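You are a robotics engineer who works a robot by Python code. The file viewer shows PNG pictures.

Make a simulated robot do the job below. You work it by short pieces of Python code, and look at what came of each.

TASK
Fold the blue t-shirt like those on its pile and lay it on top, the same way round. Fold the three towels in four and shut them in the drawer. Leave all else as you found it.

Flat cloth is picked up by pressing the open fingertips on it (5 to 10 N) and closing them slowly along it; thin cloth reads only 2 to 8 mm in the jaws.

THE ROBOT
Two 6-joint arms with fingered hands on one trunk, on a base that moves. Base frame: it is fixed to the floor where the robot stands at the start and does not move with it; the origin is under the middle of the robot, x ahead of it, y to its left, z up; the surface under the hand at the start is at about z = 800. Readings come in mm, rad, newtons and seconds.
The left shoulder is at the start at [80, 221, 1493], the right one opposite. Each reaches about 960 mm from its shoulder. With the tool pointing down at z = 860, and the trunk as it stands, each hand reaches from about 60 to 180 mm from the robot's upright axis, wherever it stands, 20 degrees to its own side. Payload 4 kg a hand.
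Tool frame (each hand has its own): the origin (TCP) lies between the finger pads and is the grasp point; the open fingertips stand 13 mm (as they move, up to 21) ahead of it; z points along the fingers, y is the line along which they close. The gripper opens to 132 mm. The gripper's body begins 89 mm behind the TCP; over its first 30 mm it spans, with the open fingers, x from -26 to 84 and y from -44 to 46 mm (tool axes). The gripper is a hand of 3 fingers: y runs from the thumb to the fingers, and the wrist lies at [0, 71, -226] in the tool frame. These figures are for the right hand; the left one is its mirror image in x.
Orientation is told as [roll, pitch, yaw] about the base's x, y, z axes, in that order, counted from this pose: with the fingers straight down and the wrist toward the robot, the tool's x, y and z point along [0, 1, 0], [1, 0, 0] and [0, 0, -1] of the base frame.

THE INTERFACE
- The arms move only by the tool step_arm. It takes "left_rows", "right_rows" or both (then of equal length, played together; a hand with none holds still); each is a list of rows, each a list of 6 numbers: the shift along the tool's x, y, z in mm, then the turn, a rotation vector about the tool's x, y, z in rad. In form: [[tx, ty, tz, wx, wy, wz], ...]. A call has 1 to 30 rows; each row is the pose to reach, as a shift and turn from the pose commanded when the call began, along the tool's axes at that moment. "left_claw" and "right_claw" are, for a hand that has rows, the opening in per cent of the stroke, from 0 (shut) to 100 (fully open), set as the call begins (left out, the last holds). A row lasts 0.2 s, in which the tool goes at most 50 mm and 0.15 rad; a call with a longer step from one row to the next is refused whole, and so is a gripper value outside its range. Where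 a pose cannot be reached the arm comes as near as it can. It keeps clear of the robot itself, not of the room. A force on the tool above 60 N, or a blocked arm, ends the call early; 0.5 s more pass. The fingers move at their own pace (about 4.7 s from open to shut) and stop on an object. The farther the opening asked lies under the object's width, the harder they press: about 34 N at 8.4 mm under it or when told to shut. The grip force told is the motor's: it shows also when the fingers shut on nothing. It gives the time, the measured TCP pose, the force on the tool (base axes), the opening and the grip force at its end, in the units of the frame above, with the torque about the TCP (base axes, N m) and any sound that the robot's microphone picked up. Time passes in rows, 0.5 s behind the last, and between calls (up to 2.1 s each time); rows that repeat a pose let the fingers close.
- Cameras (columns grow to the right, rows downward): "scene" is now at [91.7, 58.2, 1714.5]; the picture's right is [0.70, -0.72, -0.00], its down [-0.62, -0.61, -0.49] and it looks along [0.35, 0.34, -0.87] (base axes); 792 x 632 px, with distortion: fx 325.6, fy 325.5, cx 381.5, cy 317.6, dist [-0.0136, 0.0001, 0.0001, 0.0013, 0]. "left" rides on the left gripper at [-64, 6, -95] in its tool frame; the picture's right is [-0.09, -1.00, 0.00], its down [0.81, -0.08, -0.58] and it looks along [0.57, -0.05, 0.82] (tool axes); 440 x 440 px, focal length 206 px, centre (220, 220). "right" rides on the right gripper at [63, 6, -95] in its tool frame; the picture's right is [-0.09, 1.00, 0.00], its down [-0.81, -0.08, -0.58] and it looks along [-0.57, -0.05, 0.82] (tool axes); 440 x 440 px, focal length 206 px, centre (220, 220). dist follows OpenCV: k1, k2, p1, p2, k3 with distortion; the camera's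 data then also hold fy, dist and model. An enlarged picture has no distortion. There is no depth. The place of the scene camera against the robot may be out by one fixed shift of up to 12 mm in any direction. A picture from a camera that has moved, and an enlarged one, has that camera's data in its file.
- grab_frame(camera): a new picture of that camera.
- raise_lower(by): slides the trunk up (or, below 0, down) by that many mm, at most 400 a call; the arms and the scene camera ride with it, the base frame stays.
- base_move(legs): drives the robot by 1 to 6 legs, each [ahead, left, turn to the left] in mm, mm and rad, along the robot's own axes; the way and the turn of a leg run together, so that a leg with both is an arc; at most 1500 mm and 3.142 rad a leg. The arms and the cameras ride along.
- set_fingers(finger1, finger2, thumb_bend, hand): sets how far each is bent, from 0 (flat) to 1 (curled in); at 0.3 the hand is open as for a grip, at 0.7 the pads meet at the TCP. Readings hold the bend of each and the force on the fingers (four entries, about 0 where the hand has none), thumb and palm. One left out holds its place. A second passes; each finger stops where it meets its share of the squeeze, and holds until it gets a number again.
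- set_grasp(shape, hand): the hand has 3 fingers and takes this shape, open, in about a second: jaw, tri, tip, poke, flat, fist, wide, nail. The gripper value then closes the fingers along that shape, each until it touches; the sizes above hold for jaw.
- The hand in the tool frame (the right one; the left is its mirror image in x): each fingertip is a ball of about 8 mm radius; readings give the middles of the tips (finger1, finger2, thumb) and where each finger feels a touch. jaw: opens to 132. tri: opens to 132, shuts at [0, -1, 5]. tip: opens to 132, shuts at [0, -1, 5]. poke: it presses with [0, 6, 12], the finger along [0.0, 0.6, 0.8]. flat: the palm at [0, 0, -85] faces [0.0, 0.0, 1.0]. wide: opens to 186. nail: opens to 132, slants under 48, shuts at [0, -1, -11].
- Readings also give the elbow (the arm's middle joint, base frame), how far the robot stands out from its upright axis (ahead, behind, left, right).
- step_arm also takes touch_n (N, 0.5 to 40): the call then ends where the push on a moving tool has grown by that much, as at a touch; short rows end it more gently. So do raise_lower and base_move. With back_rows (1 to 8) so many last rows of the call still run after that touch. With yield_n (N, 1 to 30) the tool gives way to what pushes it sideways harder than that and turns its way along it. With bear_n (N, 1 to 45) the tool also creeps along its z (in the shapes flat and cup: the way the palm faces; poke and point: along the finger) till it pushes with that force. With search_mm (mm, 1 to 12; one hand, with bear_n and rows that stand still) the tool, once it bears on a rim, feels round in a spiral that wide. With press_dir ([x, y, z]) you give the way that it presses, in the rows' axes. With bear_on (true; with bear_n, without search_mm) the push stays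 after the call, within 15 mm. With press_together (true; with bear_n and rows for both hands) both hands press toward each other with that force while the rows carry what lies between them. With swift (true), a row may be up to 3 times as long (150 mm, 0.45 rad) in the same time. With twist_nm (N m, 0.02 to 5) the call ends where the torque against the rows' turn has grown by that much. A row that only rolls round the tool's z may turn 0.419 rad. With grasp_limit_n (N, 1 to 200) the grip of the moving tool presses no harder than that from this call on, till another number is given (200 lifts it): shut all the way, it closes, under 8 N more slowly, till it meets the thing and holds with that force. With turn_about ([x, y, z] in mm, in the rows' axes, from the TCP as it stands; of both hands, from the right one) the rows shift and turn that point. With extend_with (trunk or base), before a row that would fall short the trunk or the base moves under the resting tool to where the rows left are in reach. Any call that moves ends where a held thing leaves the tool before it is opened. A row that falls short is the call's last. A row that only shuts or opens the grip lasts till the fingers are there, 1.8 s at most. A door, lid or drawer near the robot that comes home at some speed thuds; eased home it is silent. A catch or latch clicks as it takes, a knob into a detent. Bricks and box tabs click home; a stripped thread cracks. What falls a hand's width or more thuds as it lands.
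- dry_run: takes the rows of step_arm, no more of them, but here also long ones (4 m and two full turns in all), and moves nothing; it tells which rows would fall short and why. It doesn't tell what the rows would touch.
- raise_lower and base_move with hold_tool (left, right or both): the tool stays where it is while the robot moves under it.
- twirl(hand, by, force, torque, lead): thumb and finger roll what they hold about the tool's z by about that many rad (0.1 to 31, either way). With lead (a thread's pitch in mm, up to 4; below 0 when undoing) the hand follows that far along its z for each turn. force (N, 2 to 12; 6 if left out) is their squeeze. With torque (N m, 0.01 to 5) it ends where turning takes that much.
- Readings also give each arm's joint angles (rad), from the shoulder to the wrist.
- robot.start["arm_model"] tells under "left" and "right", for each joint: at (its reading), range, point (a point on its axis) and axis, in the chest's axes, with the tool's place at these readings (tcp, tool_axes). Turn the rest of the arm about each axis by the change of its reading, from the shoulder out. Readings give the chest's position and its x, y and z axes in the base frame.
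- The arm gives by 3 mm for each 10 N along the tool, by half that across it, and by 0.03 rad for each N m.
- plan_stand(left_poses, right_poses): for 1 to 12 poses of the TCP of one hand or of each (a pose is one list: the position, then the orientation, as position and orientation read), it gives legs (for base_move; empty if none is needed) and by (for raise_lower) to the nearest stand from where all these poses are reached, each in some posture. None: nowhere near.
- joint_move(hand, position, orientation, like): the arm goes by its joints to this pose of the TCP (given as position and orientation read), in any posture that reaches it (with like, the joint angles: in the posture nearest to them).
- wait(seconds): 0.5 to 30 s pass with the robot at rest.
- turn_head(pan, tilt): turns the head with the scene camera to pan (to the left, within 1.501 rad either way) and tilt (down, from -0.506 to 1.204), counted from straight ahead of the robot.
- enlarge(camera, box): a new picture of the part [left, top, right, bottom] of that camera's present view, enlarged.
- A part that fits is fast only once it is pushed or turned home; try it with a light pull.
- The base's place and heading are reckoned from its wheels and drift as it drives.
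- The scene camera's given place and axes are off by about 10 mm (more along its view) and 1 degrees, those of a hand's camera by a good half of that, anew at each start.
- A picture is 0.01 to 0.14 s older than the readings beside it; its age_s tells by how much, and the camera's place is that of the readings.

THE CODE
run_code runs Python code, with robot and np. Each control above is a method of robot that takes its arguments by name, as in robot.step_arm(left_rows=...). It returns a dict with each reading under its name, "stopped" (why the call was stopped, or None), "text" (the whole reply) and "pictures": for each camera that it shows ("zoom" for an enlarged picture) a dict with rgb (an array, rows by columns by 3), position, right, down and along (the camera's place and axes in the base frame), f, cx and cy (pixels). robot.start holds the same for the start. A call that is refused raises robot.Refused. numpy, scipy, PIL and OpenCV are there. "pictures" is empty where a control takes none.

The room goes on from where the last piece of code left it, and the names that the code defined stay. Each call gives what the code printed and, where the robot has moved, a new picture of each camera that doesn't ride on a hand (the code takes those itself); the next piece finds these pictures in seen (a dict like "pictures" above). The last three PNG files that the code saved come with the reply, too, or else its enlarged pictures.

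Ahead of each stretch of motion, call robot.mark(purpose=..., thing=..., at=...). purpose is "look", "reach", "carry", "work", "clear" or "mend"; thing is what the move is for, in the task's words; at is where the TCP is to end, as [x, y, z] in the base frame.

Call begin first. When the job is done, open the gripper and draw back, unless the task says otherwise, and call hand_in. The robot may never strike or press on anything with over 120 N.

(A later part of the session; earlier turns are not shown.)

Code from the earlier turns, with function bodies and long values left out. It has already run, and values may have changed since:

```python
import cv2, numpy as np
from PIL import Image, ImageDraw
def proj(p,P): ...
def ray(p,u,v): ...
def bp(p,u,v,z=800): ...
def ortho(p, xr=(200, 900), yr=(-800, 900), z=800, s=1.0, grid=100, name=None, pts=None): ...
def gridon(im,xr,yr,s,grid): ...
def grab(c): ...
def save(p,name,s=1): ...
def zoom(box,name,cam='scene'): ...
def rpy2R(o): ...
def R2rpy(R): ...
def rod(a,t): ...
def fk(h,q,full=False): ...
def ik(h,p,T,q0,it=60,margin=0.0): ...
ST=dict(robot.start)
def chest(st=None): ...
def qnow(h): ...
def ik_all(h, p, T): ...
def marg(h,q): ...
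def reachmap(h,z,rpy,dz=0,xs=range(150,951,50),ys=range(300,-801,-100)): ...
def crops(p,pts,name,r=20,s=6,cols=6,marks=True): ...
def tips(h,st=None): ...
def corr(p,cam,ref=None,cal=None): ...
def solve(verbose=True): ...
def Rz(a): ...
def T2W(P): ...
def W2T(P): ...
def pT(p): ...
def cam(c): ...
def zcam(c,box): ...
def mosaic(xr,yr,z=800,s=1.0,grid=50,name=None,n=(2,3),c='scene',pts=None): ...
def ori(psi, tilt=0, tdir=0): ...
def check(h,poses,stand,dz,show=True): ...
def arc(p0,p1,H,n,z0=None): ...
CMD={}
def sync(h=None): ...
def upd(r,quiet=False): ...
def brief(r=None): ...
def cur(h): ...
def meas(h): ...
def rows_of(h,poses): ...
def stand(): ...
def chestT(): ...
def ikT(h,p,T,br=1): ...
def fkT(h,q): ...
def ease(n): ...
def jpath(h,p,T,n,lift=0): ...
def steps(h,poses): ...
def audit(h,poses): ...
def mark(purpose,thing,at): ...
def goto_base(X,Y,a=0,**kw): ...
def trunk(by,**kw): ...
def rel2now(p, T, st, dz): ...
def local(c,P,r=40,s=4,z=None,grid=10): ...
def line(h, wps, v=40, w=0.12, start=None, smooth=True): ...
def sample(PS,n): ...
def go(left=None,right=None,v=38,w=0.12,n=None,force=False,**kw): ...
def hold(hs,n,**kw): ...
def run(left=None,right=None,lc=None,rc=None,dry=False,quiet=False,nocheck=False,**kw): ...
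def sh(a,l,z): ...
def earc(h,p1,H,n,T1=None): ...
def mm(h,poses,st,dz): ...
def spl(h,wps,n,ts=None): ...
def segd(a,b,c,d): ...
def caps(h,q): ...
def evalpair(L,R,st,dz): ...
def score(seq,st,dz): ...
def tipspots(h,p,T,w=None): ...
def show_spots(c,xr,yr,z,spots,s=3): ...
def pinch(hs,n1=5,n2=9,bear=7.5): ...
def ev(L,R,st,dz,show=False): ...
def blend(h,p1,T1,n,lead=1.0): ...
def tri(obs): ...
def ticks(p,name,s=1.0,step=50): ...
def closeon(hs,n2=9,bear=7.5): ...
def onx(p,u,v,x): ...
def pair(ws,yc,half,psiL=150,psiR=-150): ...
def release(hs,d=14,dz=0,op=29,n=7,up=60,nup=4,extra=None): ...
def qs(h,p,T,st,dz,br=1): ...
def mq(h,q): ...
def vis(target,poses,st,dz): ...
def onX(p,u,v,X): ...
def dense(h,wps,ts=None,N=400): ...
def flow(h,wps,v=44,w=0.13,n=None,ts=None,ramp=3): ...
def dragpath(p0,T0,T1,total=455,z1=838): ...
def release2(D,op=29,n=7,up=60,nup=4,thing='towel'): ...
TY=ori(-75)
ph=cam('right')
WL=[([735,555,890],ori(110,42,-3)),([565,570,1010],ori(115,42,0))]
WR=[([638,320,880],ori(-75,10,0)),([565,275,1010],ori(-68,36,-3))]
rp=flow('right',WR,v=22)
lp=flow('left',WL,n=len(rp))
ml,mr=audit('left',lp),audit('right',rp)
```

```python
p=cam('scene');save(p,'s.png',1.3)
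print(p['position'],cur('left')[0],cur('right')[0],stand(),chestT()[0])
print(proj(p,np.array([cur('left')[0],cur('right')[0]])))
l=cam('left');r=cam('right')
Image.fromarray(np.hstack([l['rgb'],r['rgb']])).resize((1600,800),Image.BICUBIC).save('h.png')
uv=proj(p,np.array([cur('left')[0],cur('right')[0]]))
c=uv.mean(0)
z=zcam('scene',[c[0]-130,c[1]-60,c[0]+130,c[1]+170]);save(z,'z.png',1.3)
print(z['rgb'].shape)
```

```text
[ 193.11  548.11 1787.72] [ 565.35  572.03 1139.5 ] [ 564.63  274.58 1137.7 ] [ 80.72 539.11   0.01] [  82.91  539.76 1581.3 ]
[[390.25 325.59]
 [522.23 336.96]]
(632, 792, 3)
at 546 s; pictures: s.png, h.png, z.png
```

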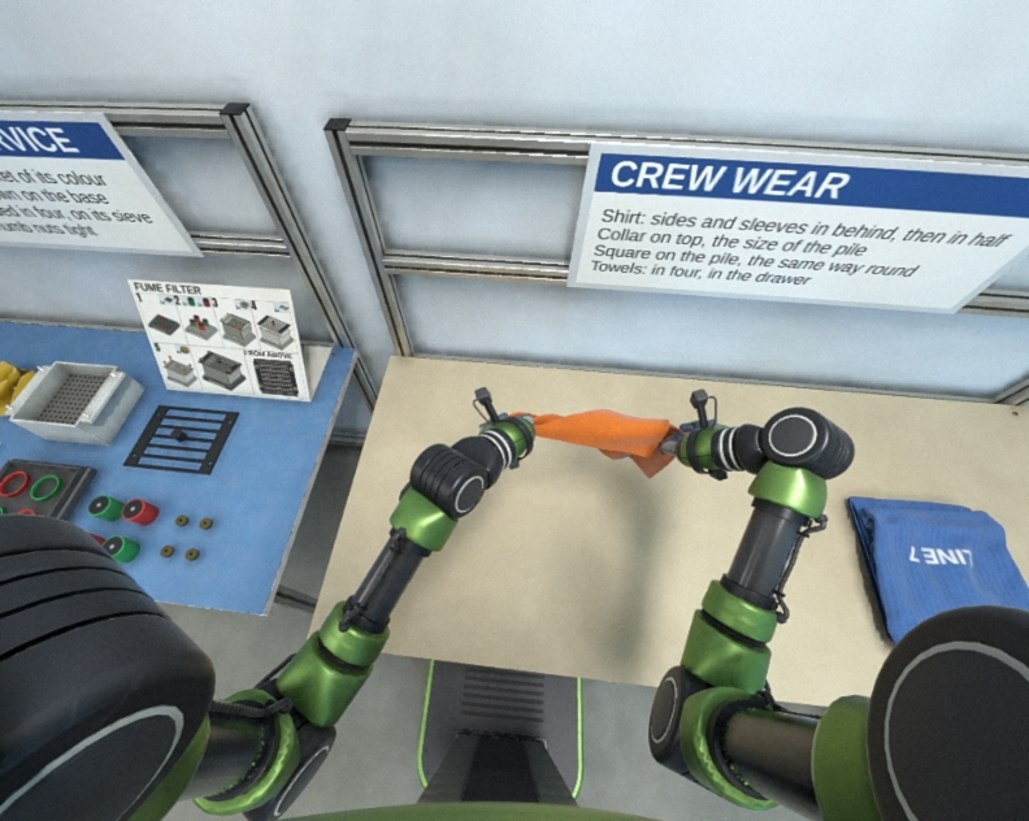

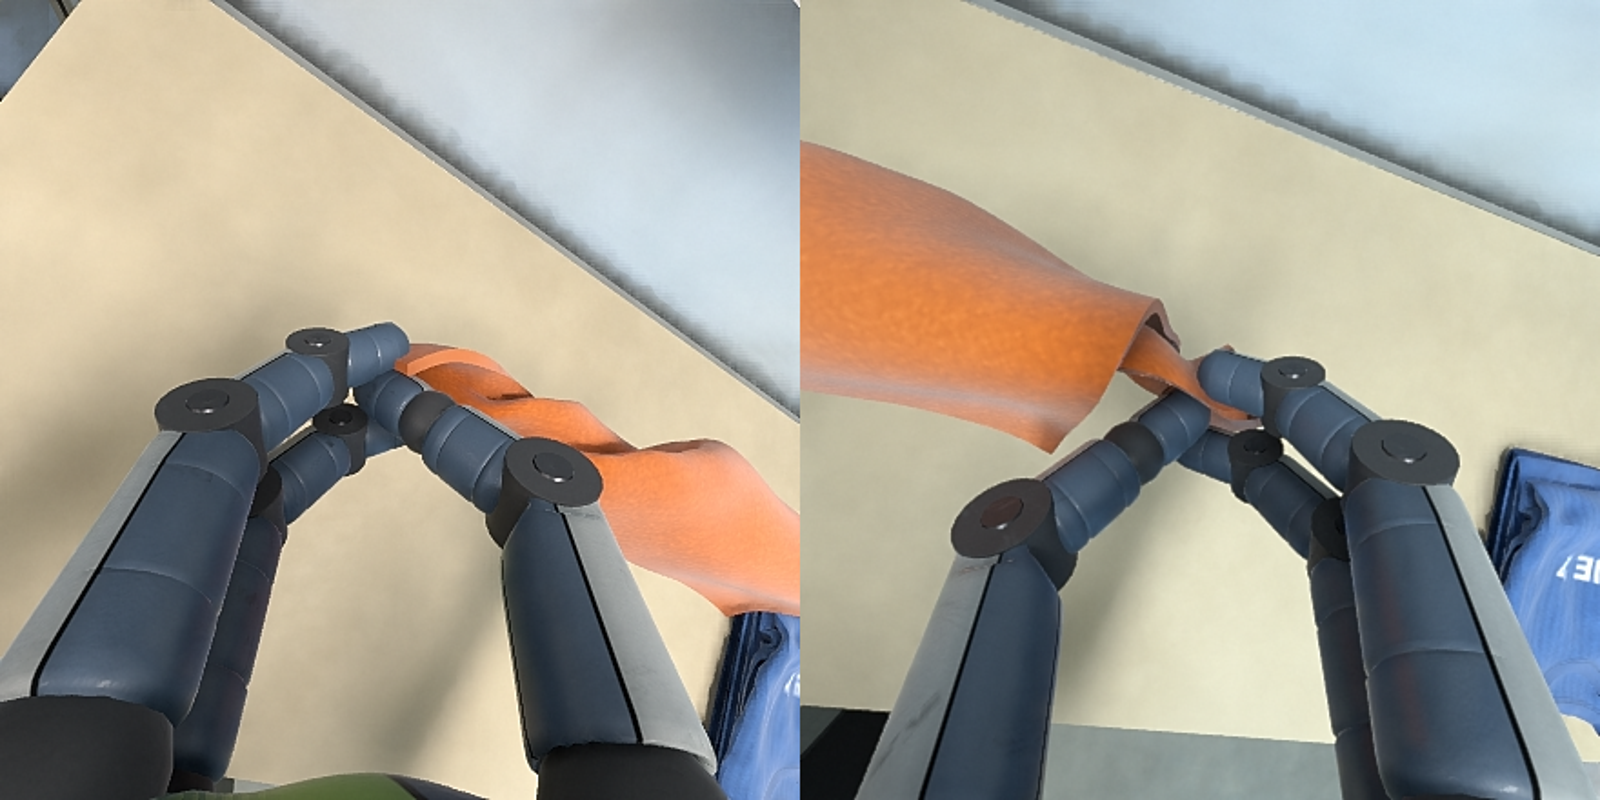

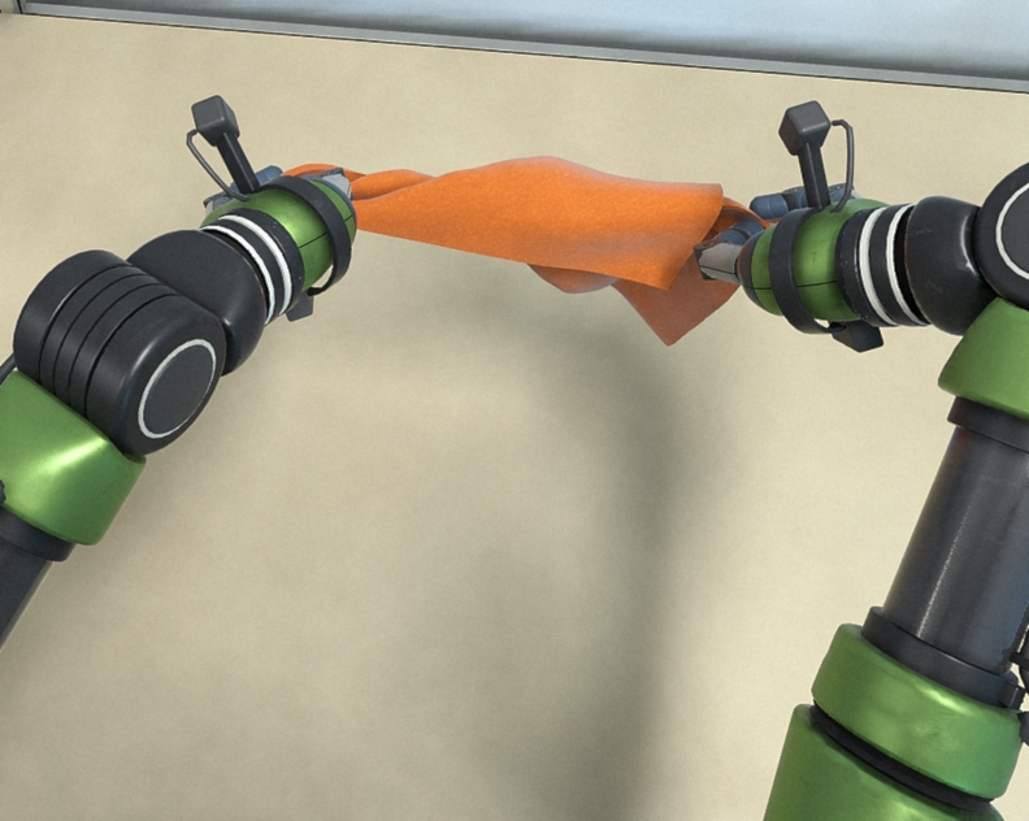

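```python
k=800/440
print('O3',tri([(z,(669/1.3,289/1.3)),(r,(250/k,453/k)),(l,(731/k,616/k))]))
print('hook',tri([(z,(720/1.3,184/1.3)),(r,(355/k,299/k))]))
for zz in (820,850,880): print('O1',bp(z,670/1.3,345/1.3,zz))
zl=zcam('left',[190,150,440,400]);zr=zcam('right',[0,50,280,330])
Image.fromarray(np.hstack([cv2.resize(zl['rgb'],(800,800)),cv2.resize(zr['rgb'],(800,800))])).save('h.png')
c=uv.mean(0)
z2=zcam('scene',[c[0]-80,c[1]-45,c[0]+85,c[1]+55]);save(z2,'z.png',1.5)
print(ST['left_ft_force'],ST['right_ft_force'],ST['left_fingertips'],ST['right_fingertips'])
```

```text
O3 (array([ 537.89,  318.23, 1102.16]), [2.6, 1.6, 1.8])
hook (array([ 590.08,  295.33, 1154.8 ]), [0.2, 0.2])
O1 [626.65 224.07 820.  ]
O1 [613.21 234.12 850.  ]
O1 [599.77 244.16 880.  ]
[1.6, 0.2, -1.4] [0.3, 1.9, -0.3] [[-12.6, 4.4, 5.1], [12.5, -4.3, 1.7], [0.0, 3.7, 1.5]] [[10.7, 9.8, 5.3], [-12.7, -1.0, 0.8], [0.5, -4.0, 1.8]]
at 546 s; pictures: h.png, z.png
```

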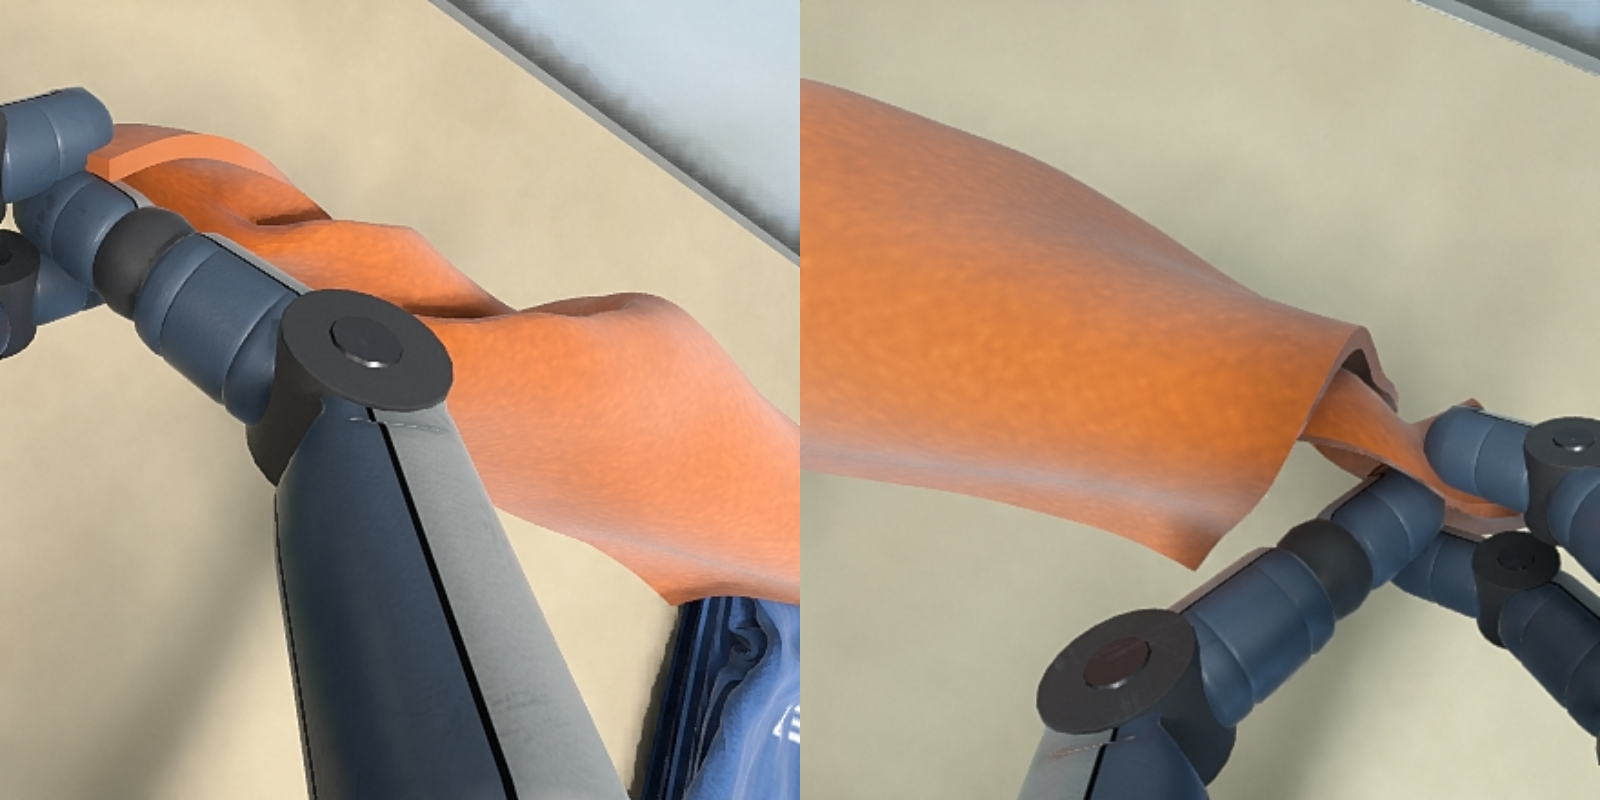

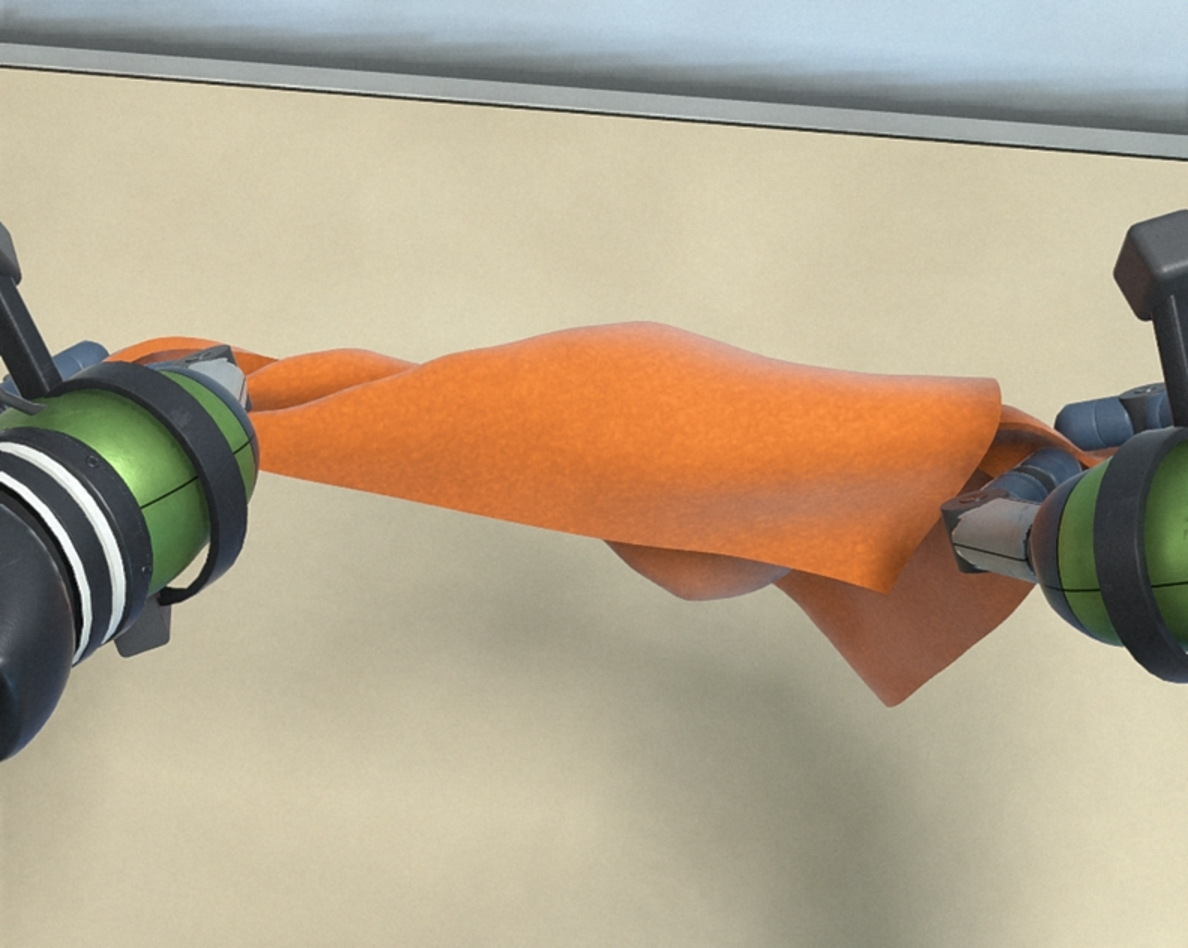

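```python
WL=[((588,572,1082),ori(115,40,0)),((545,570,1002),ori(113,32,0)),((472,568,917),ori(110,22,0)),((405,566,858),ori(106,14,0)),((388,565,832),ori(105,12,0))]
WR=[((588,276,1080),ori(-69,33,-3)),((545,277,1000),ori(-72,25,-3)),((472,277,915),ori(-77,14,-3)),((405,277,856),ori(-82,5,0)),((388,277,828),ori(-84,3,0))]
PL=flow('left',WL,v=36);PR=flow('right',WR,n=len(PL))
audit('left',PL);audit('right',PR)
print([round(np.linalg.norm(a[0]-b[0])) for a,b in zip(PL,PR)])
st=stand()
for X in (350,380,420):
    print(X,[ev(((X+30,565,832),ori(105,12,0)),((X,335,812),ori(ps,0,0)),st,90) for ps in (-70,-80,-90,-100,-110)])
for X in (440,480,520,560):
    print(X,[ev(((X,575,1180),ori(110,t,0)),((X,328,1165),ori(-75,t,0)),st,90) for t in (30,36,42,50,56)])
for X in (660,700,740):
    print(X,[ev(((X,575,945),ori(100,t,0)),((X,328,928),ori(-85,t,0)),st,90) for t in (0,10,20,30)])
```

```text
left n 14 steps [33.73  0.06] min margin 0.40 at 0 min z 832 elbow z 1209
right n 14 steps [33.92  0.07] min margin 0.12 at 0 min z 828 elbow z 1204
[297, 297, 296, 295, 294, 293, 292, 292, 291, 290, 290, 289, 288, 288]
350 [(0.14, 141), (0.14, 141), (0.14, 141), (0.11, 141), (0.08, 141)]
380 [(0.2, 141), (0.2, 141), (0.2, 141), (0.18, 141), (0.15, 141)]
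420 [(0.28, 141), (0.28, 141), (0.28, 141), (0.28, 141), (0.25, 141)]
440 [(0.03, 157), (-0.01, 157), (-0.09, 0), (-0.18, 0), (-0.24, 0)]
480 [(0.08, 157), (0.09, 157), (0.03, 157), (-0.05, 0), (-0.12, 0)]
520 [(0.09, 157), (0.18, 157), (0.14, 157), (0.07, 157), (0.01, 157)]
560 [(0.1, 157), (0.2, 157), (0.24, 157), (0.17, 157), (0.12, 157)]
660 [(0.25, 158), (0.34, 158), (0.4, 158), (0.43, 158)]
700 [(0.11, 158), (0.24, 158), (0.31, 158), (0.36, 158)]
740 [(-9.0, 0), (0.1, 158), (0.21, 158), (0.27, 158)]
at 546 s; pictures: none, as the robot has not moved
```

```python
WL=[((588,572,1082),ori(115,40,0)),((545,570,1002),ori(113,32,0)),((475,568,920),ori(110,22,0)),((412,566,866),ori(106,14,0)),((398,565,848),ori(105,12,0)),((398,565,832),ori(105,12,0))]
WR=[((588,276,1080),ori(-69,33,-3)),((545,277,1000),ori(-72,25,-3)),((475,277,918),ori(-77,14,-3)),((412,277,864),ori(-82,5,0)),((398,277,845),ori(-84,3,0)),((398,277,828),ori(-84,3,0))]
PL=flow('left',WL,v=36);PR=flow('right',WR,n=len(PL))
audit('left',PL);audit('right',PR)
mark('mend','orange towel',WR[-1][0])
run(PL,PR)
mosaic((270,750),(170,650),z=806,s=2,name='m.png')
l=cam('left');r=cam('right')
Image.fromarray(np.hstack([l['rgb'],r['rgb']])).resize((1600,800),Image.BICUBIC).save('h.png')
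```

```text
left n 14 steps [33.52  0.06] min margin 0.40 at 0 min z 832 elbow z 1209
right n 14 steps [33.72  0.07] min margin 0.12 at 0 min z 828 elbow z 1204
t=550.2 stopped=None
  left p=[398.3, 563.4, 833.0] F=[0.5, 0.0, -0.2] w=0.0 g=33.5 ff=[0.0, 0.1, 0.1, 0.0, 0.1, 0.0] q=[-0.65, -0.33, 1.52, 0.62, -0.55, 1.97]
  right p=[396.6, 275.7, 829.6] F=[0.1, 0.2, 0.4] w=0.0 g=34.5 ff=[0.0, 0.1, 0.1, 0.1, 0.1, 0.0] q=[0.47, -0.24, 1.47, 0.59, -1.6, 0.88]
  TEXT: left joints allow a turn about the tool's z of: [5.585, -0.175] | right joints allow a turn about the tool's z of: [1.222, -4.189]
at 550 s; pictures: scene, m.png, h.png
```

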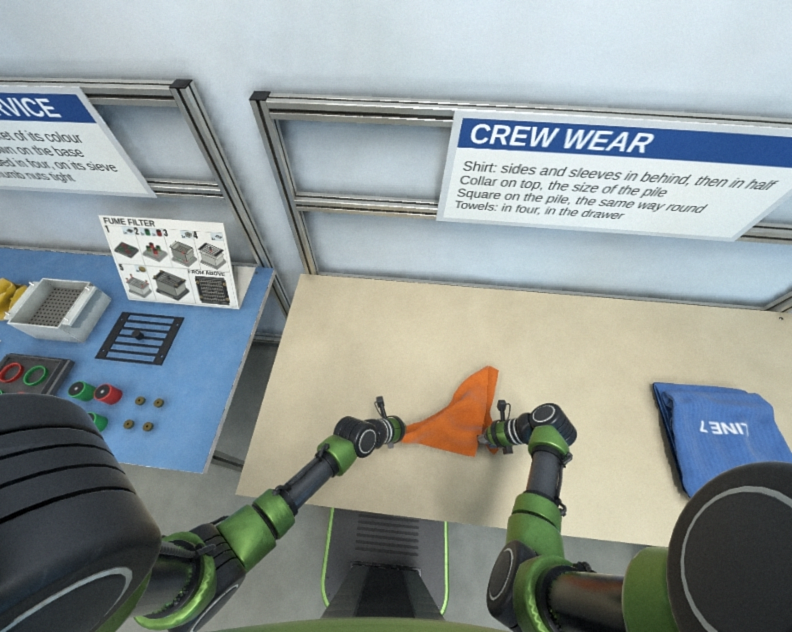

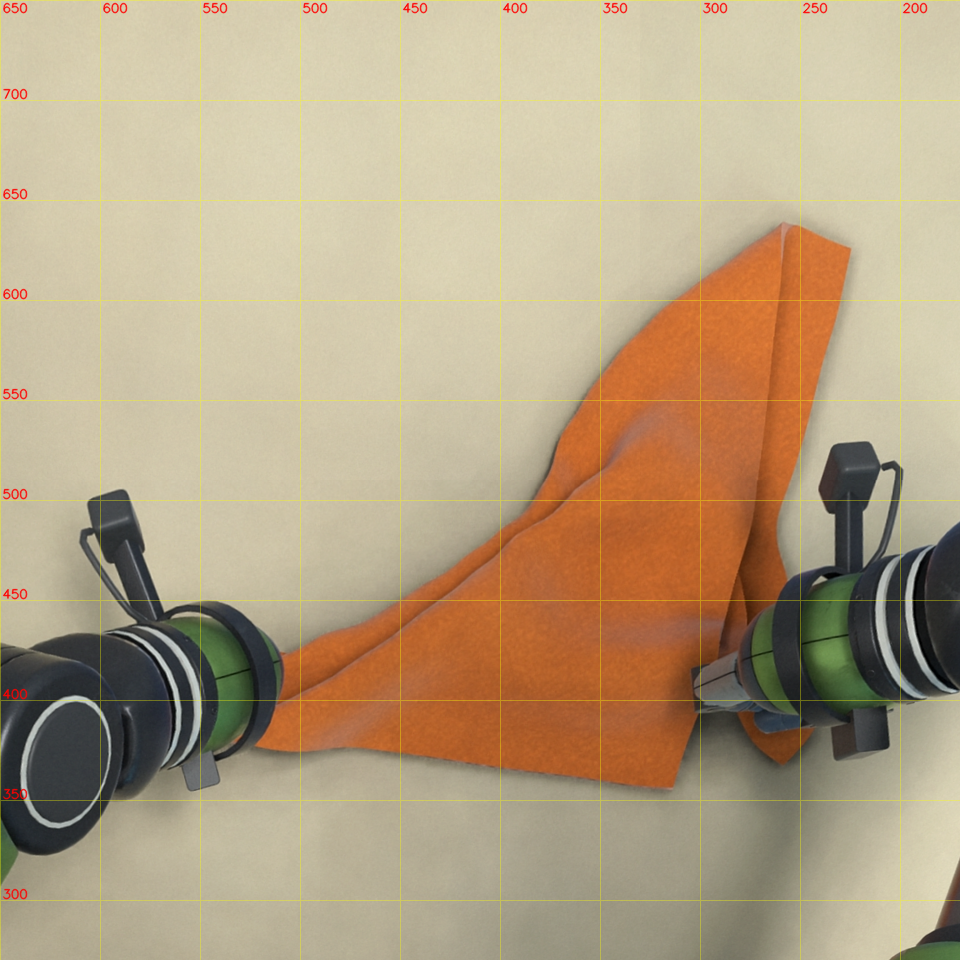

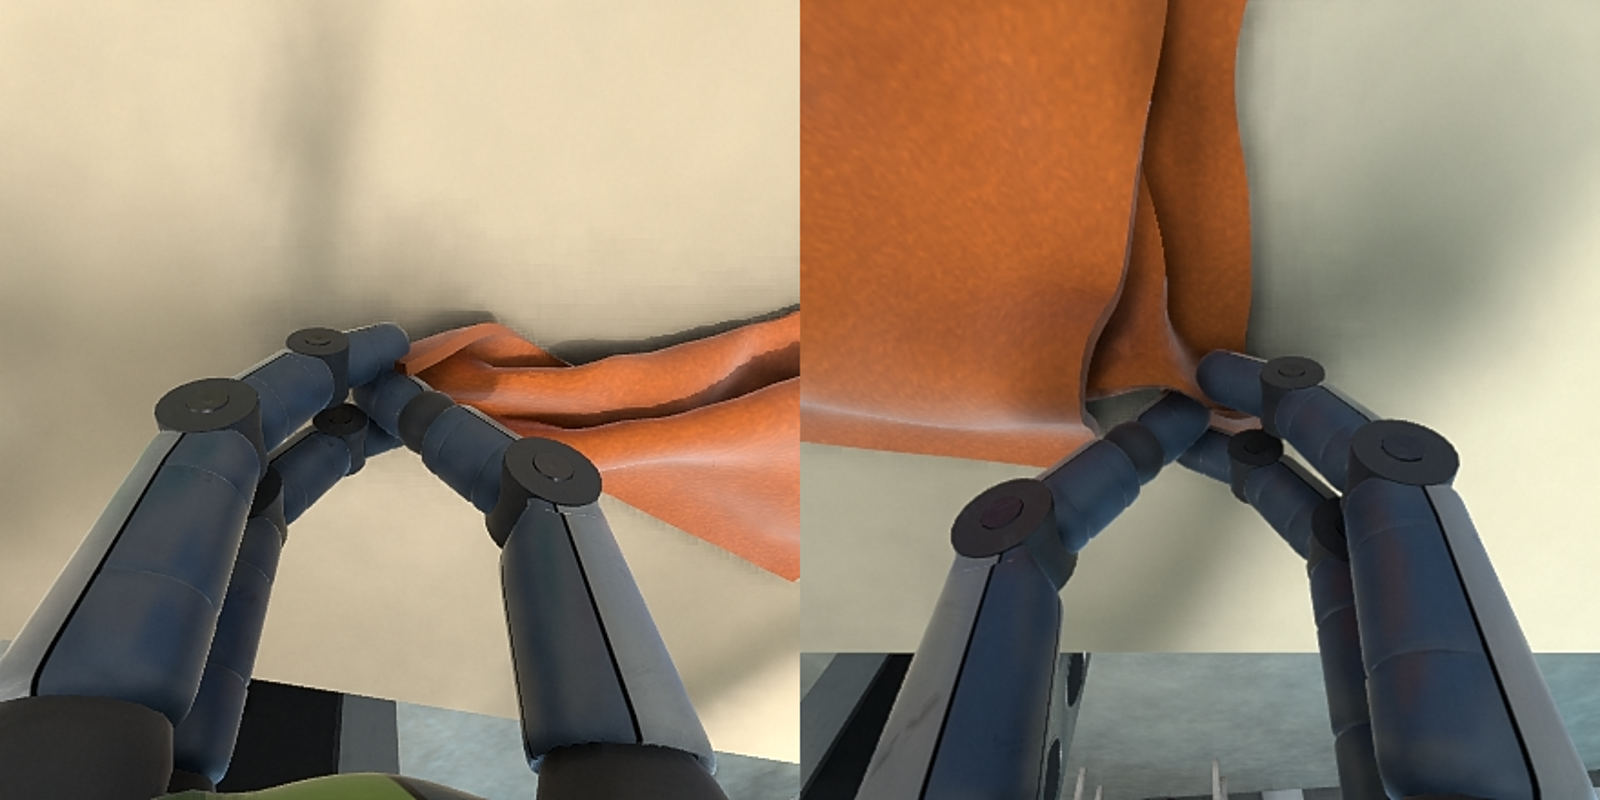

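```python
WR=[((420,272,821),ori(-82,3,0)),((462,272,820),ori(-78,3,0))]
WL=[((398,560,828),ori(105,12,0))]
PR=flow('right',WR,v=18);PL=flow('left',WL,n=len(PR))
audit('left',PL);audit('right',PR)
print([round(np.linalg.norm(a[0]-b[0])) for a,b in zip(PL,PR)])
mark('mend','orange towel',WR[-1][0])
run(PL,PR)
mosaic((270,750),(170,650),z=806,s=2,name='m.png')
l=cam('left');r=cam('right')
Image.fromarray(np.hstack([l['rgb'],r['rgb']])).resize((1600,800),Image.BICUBIC).save('h.png')
```

```text
left n 7 steps [1.42 0.  ] min margin 0.82 at 0 min z 828 elbow z 1214
right n 7 steps [14.63  0.03] min margin 0.42 at 0 min z 820 elbow z 1204
[289, 291, 292, 293, 294, 295, 295]
t=552.2 stopped=None
  left p=[398.5, 558.5, 828.9] F=[0.9, -0.2, -0.1] w=0.0 g=34.1 ff=[0.0, 0.0, 0.0, 0.1, 0.0, 0.0] q=[-0.67, -0.32, 1.49, 0.62, -0.53, 1.98]
  right p=[460.9, 270.9, 821.6] F=[-0.6, 0.5, 0.9] w=0.0 g=34.5 ff=[0.1, 0.0, 0.1, 0.0, 0.0, 0.1] q=[0.38, -0.06, 1.27, 0.58, -1.59, 0.87]
  TEXT: left joints allow a turn about the tool's z of: [5.585, -0.175] | right joints allow a turn about the tool's z of: [1.745, -4.014]
at 552 s; pictures: scene, m.png, h.png
```

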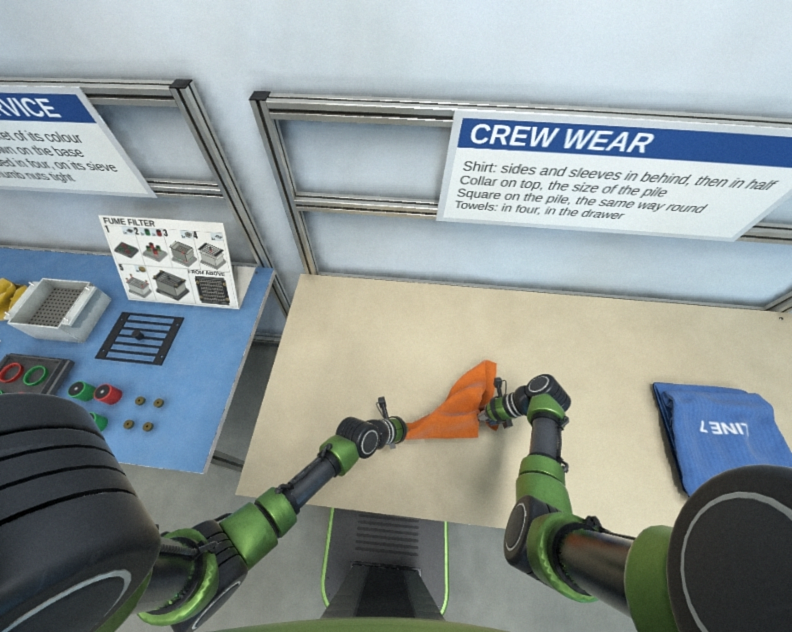

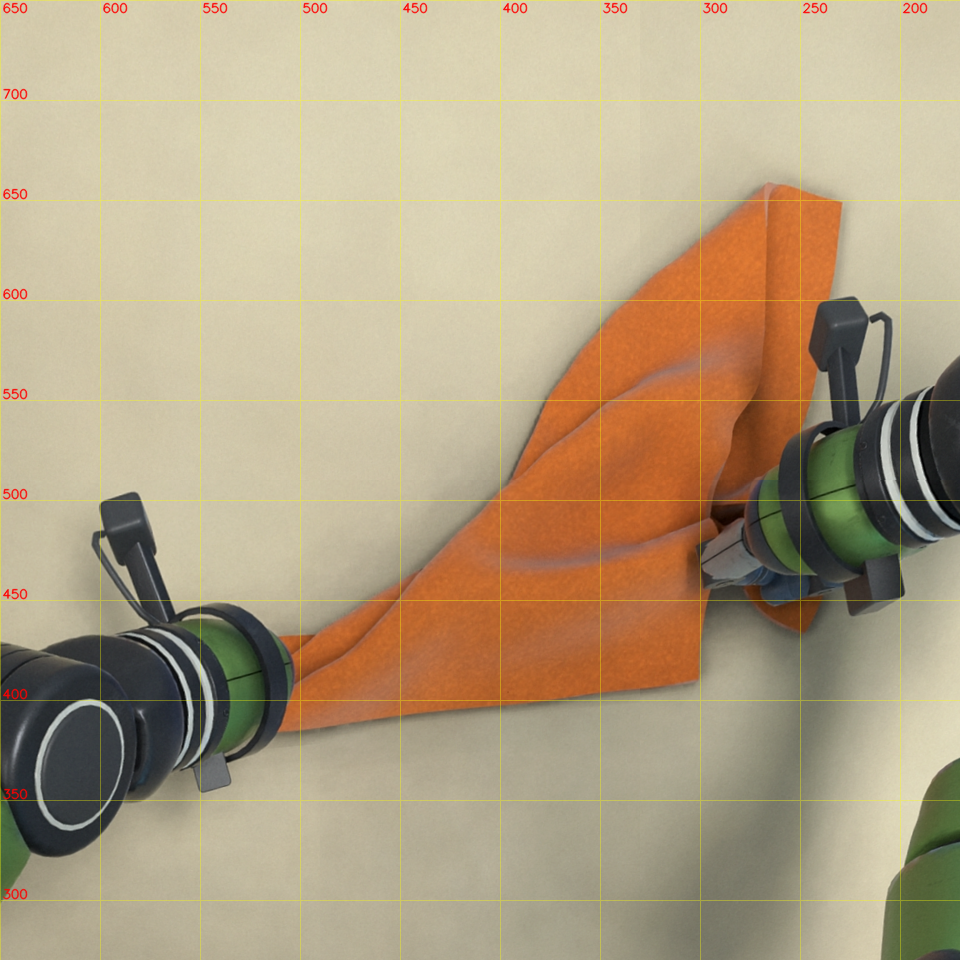

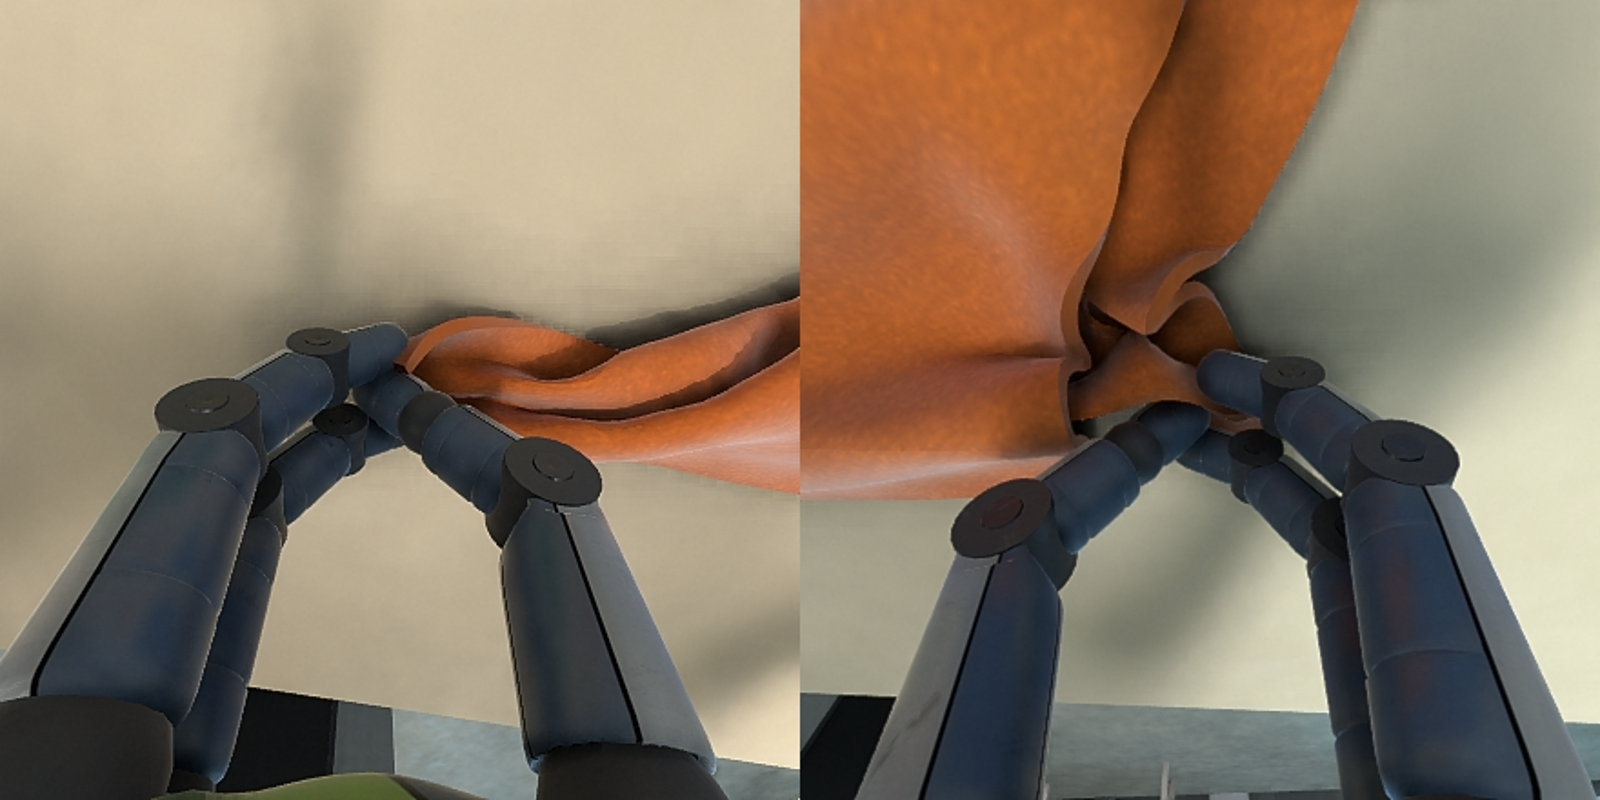

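```python
p0,T0=cur('right');d=np.array([0,-19,2.])
P1=[(p0+d*min(1,(i+1.2)/7),T0) for i in range(7)]
save_cmd=CMD['right'];CMD['right']=P1[-1]
W=[((458,253,850),T0),((440,285,872),ori(-80,1,0)),((422,335,866),ori(-85,0,0))]
P2=flow('right',W,v=30);CMD['right']=save_cmd
PR=P1+P2;audit('right',PR)
mark('reach','orange towel',W[-1][0])
run(None,PR,rc=29)
mosaic((330,600),(200,470),z=806,s=3.5,name='m.png',grid=20,n=(1,1))
r=cam('right');save(r,'h.png',2)
Image.fromarray(show_spots('right',(330,560),(220,450),807,tipspots('right',(425,338,812),ori(-85)),4)).save('o.png')
```

```text
right n 16 steps [57.11  0.11] min margin 0.29 at 11 min z 820 elbow z 1204
Traceback (most recent call last):
  File "code181", line 8, in <module>
    run(None,PR,rc=29)
    ~~~^^^^^^^^^^^^^^^
  File "code16", line 11, in run
    return _run(left,right,lc,rc,dry,quiet,**kw)
  File "code10", line 36, in run
    r=robot.step_arm(**a,**kw);upd(r,True)
Refused: row 8 steps farther than a row can; nothing moved
at 552 s; pictures: scene
```

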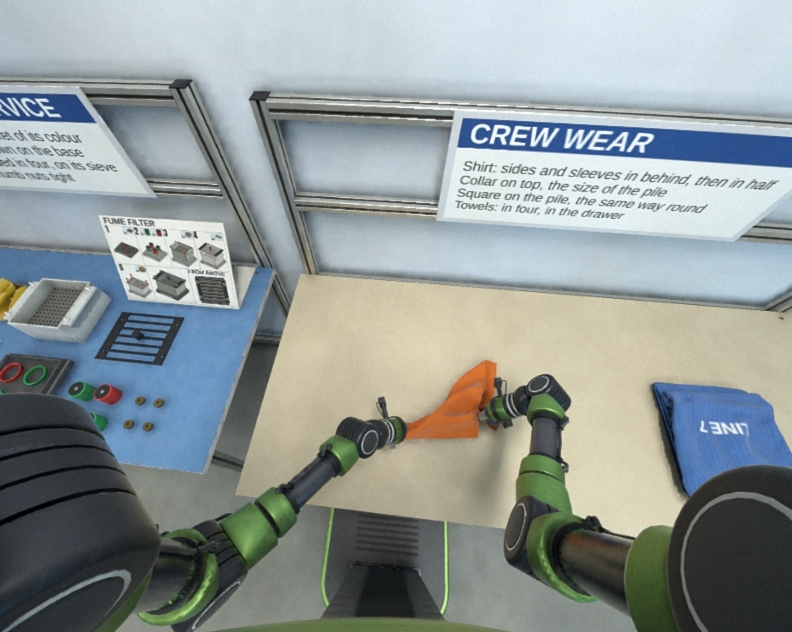

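```python
print(cur('right')[0],meas('right')[0])
def flow_from(h,start,wps,**kw):
    global cur
    c0=cur
    cur=lambda hh: (np.array(start[0],float),start[1]) if hh==h else c0(hh)
    try: return flow(h,wps,**kw)
    finally: cur=c0
P2=flow_from('right',P1[-1],W,v=30)
PR=P1+P2;audit('right',PR)
print(np.round([p for p,T in PR]).tolist())
assert steps('right',PR)[0]<35
mark('reach','orange towel',W[-1][0])
run(None,PR,rc=29)
mosaic((330,600),(200,470),z=806,s=3.5,name='m.png',grid=20,n=(1,1))
r=cam('right');save(r,'h.png',2)
Image.fromarray(show_spots('right',(330,560),(220,450),807,tipspots('right',(425,338,812),ori(-85)),4)).save('o.png')
```

```text
[462. 272. 820.] [460.94 270.87 821.6 ]
right n 14 steps [27.86  0.04] min margin 0.29 at 9 min z 820 elbow z 1204
[[462.0, 269.0, 820.0], [462.0, 266.0, 821.0], [462.0, 263.0, 821.0], [462.0, 261.0, 821.0], [462.0, 258.0, 821.0], [462.0, 255.0, 822.0], [462.0, 253.0, 822.0], [462.0, 253.0, 829.0], [459.0, 253.0, 845.0], [450.0, 265.0, 865.0], [438.0, 289.0, 872.0], [429.0, 313.0, 871.0], [424.0, 328.0, 868.0], [422.0, 335.0, 866.0]]
t=555.4 stopped=None
  left p=[398.4, 558.8, 828.9] F=[0.8, 0.3, 0.0] w=0.0 g=33.7 ff=[0.1, 0.0, 0.0, 0.0, 0.1, 0.0] q=[-0.67, -0.32, 1.49, 0.62, -0.53, 1.99]
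  right p=[421.3, 334.0, 867.1] F=[0.4, -0.1, 0.5] w=39.0 g=0.1 ff=[0.0, 0.0, 0.0, 0.0, 0.1, 0.1] q=[0.22, -0.25, 1.59, 0.66, -1.58, 1.2]
  TEXT: right joints allow a turn about the tool's z of: [1.396, -1.047]
at 555 s; pictures: scene, m.png, h.png, o.png
```

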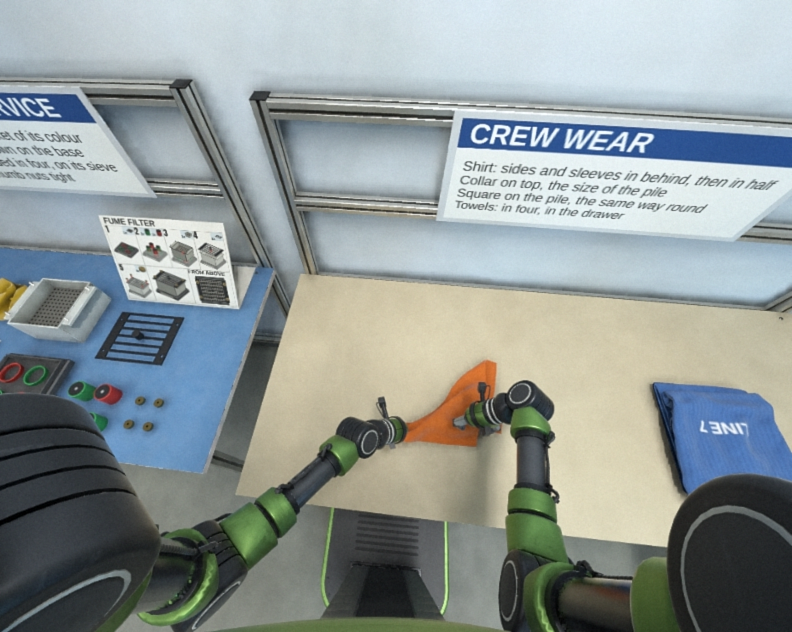

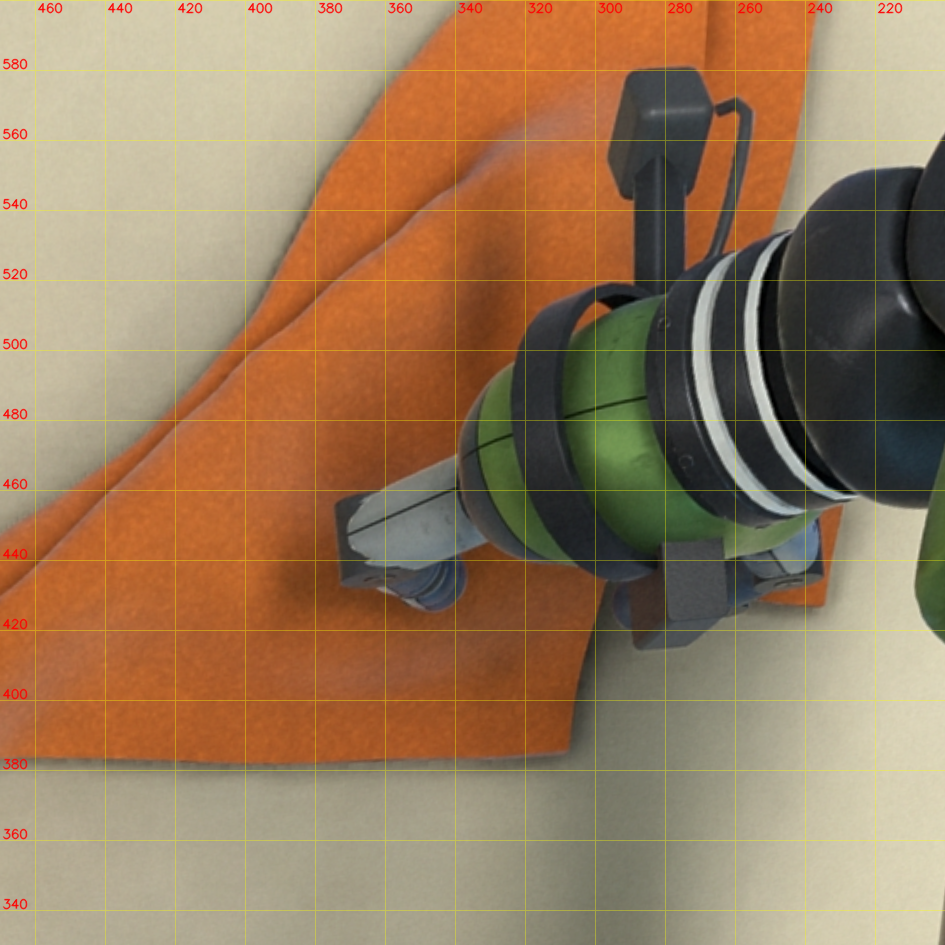

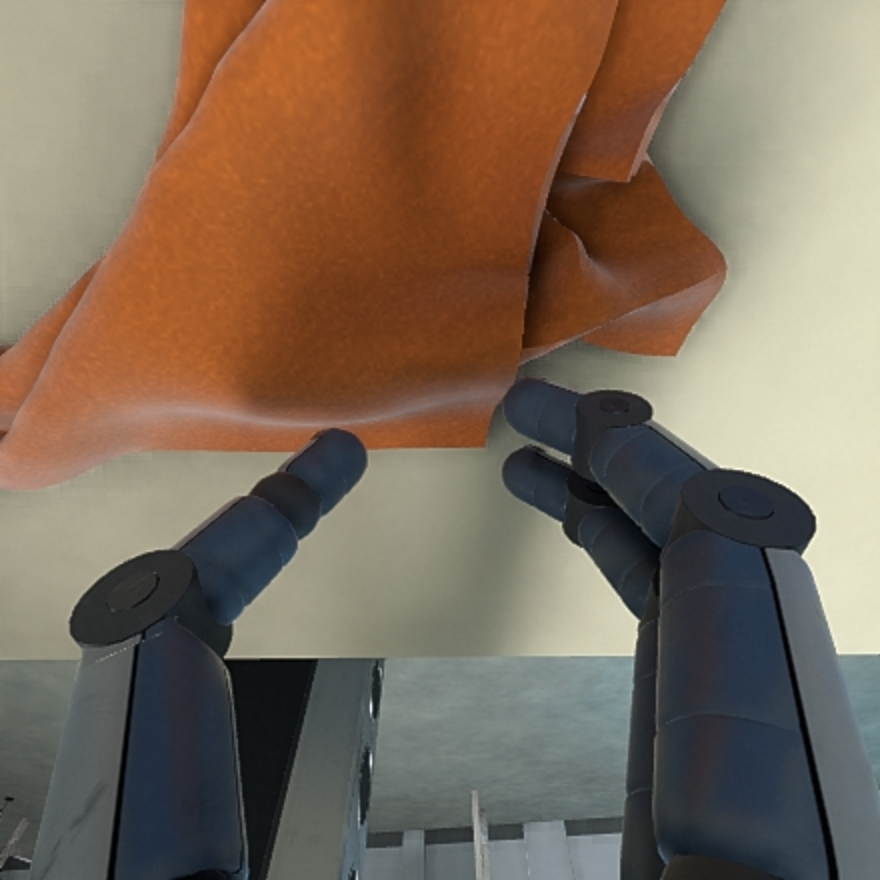

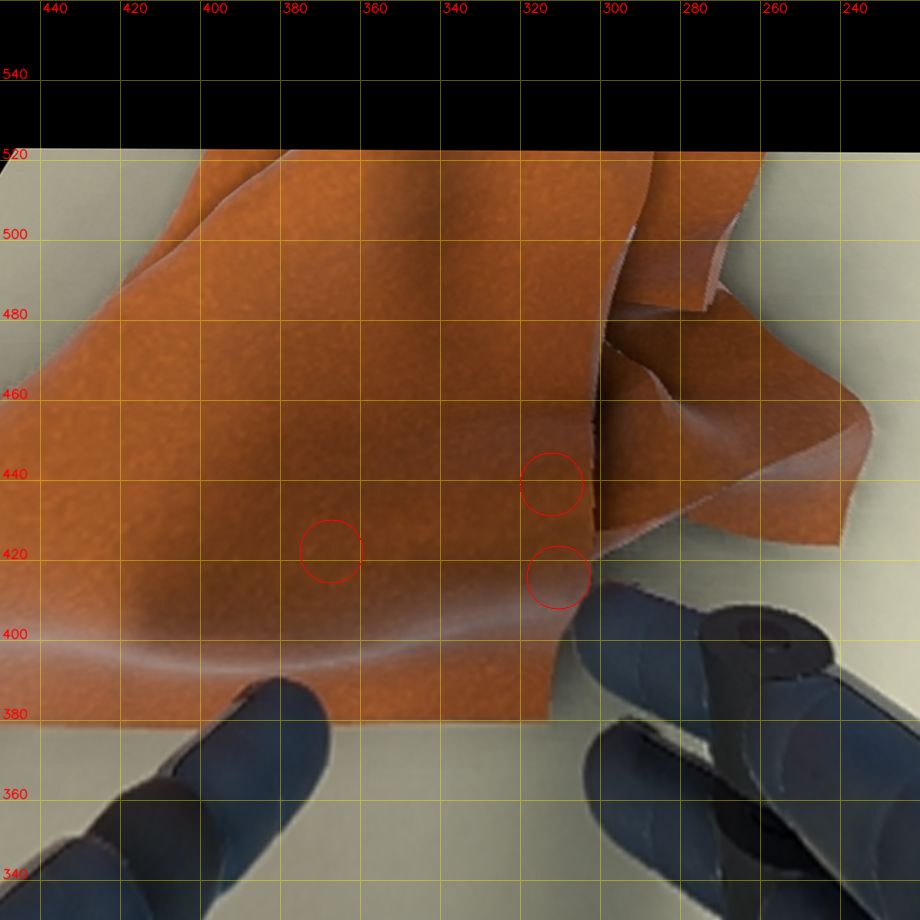

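```python
zr=zcam('right',[120,90,380,260]);ticks(zr,'h.png',1000/zr['rgb'].shape[1]);print(zr['rgb'].shape,zr['position'])
zl=zcam('left',[200,140,440,330]);ticks(zl,'l.png',1000/zl['rgb'].shape[1]);print(zl['rgb'].shape)
s0=cam('scene');u=proj(s0,np.array([[360,580,806],[470,220,806],[360,220,806],[470,580,806]]));lo=u.min(0);hi=u.max(0)
zs=zcam('scene',[*lo,*hi]);ticks(zs,'z.png',1200/zs['rgb'].shape[1]);print(zs['rgb'].shape)
```

```text
(440, 440, 3) [490.49 333.23 959.63]
(440, 440, 3)
(632, 792, 3)
at 555 s; pictures: h.png, l.png, z.png
```

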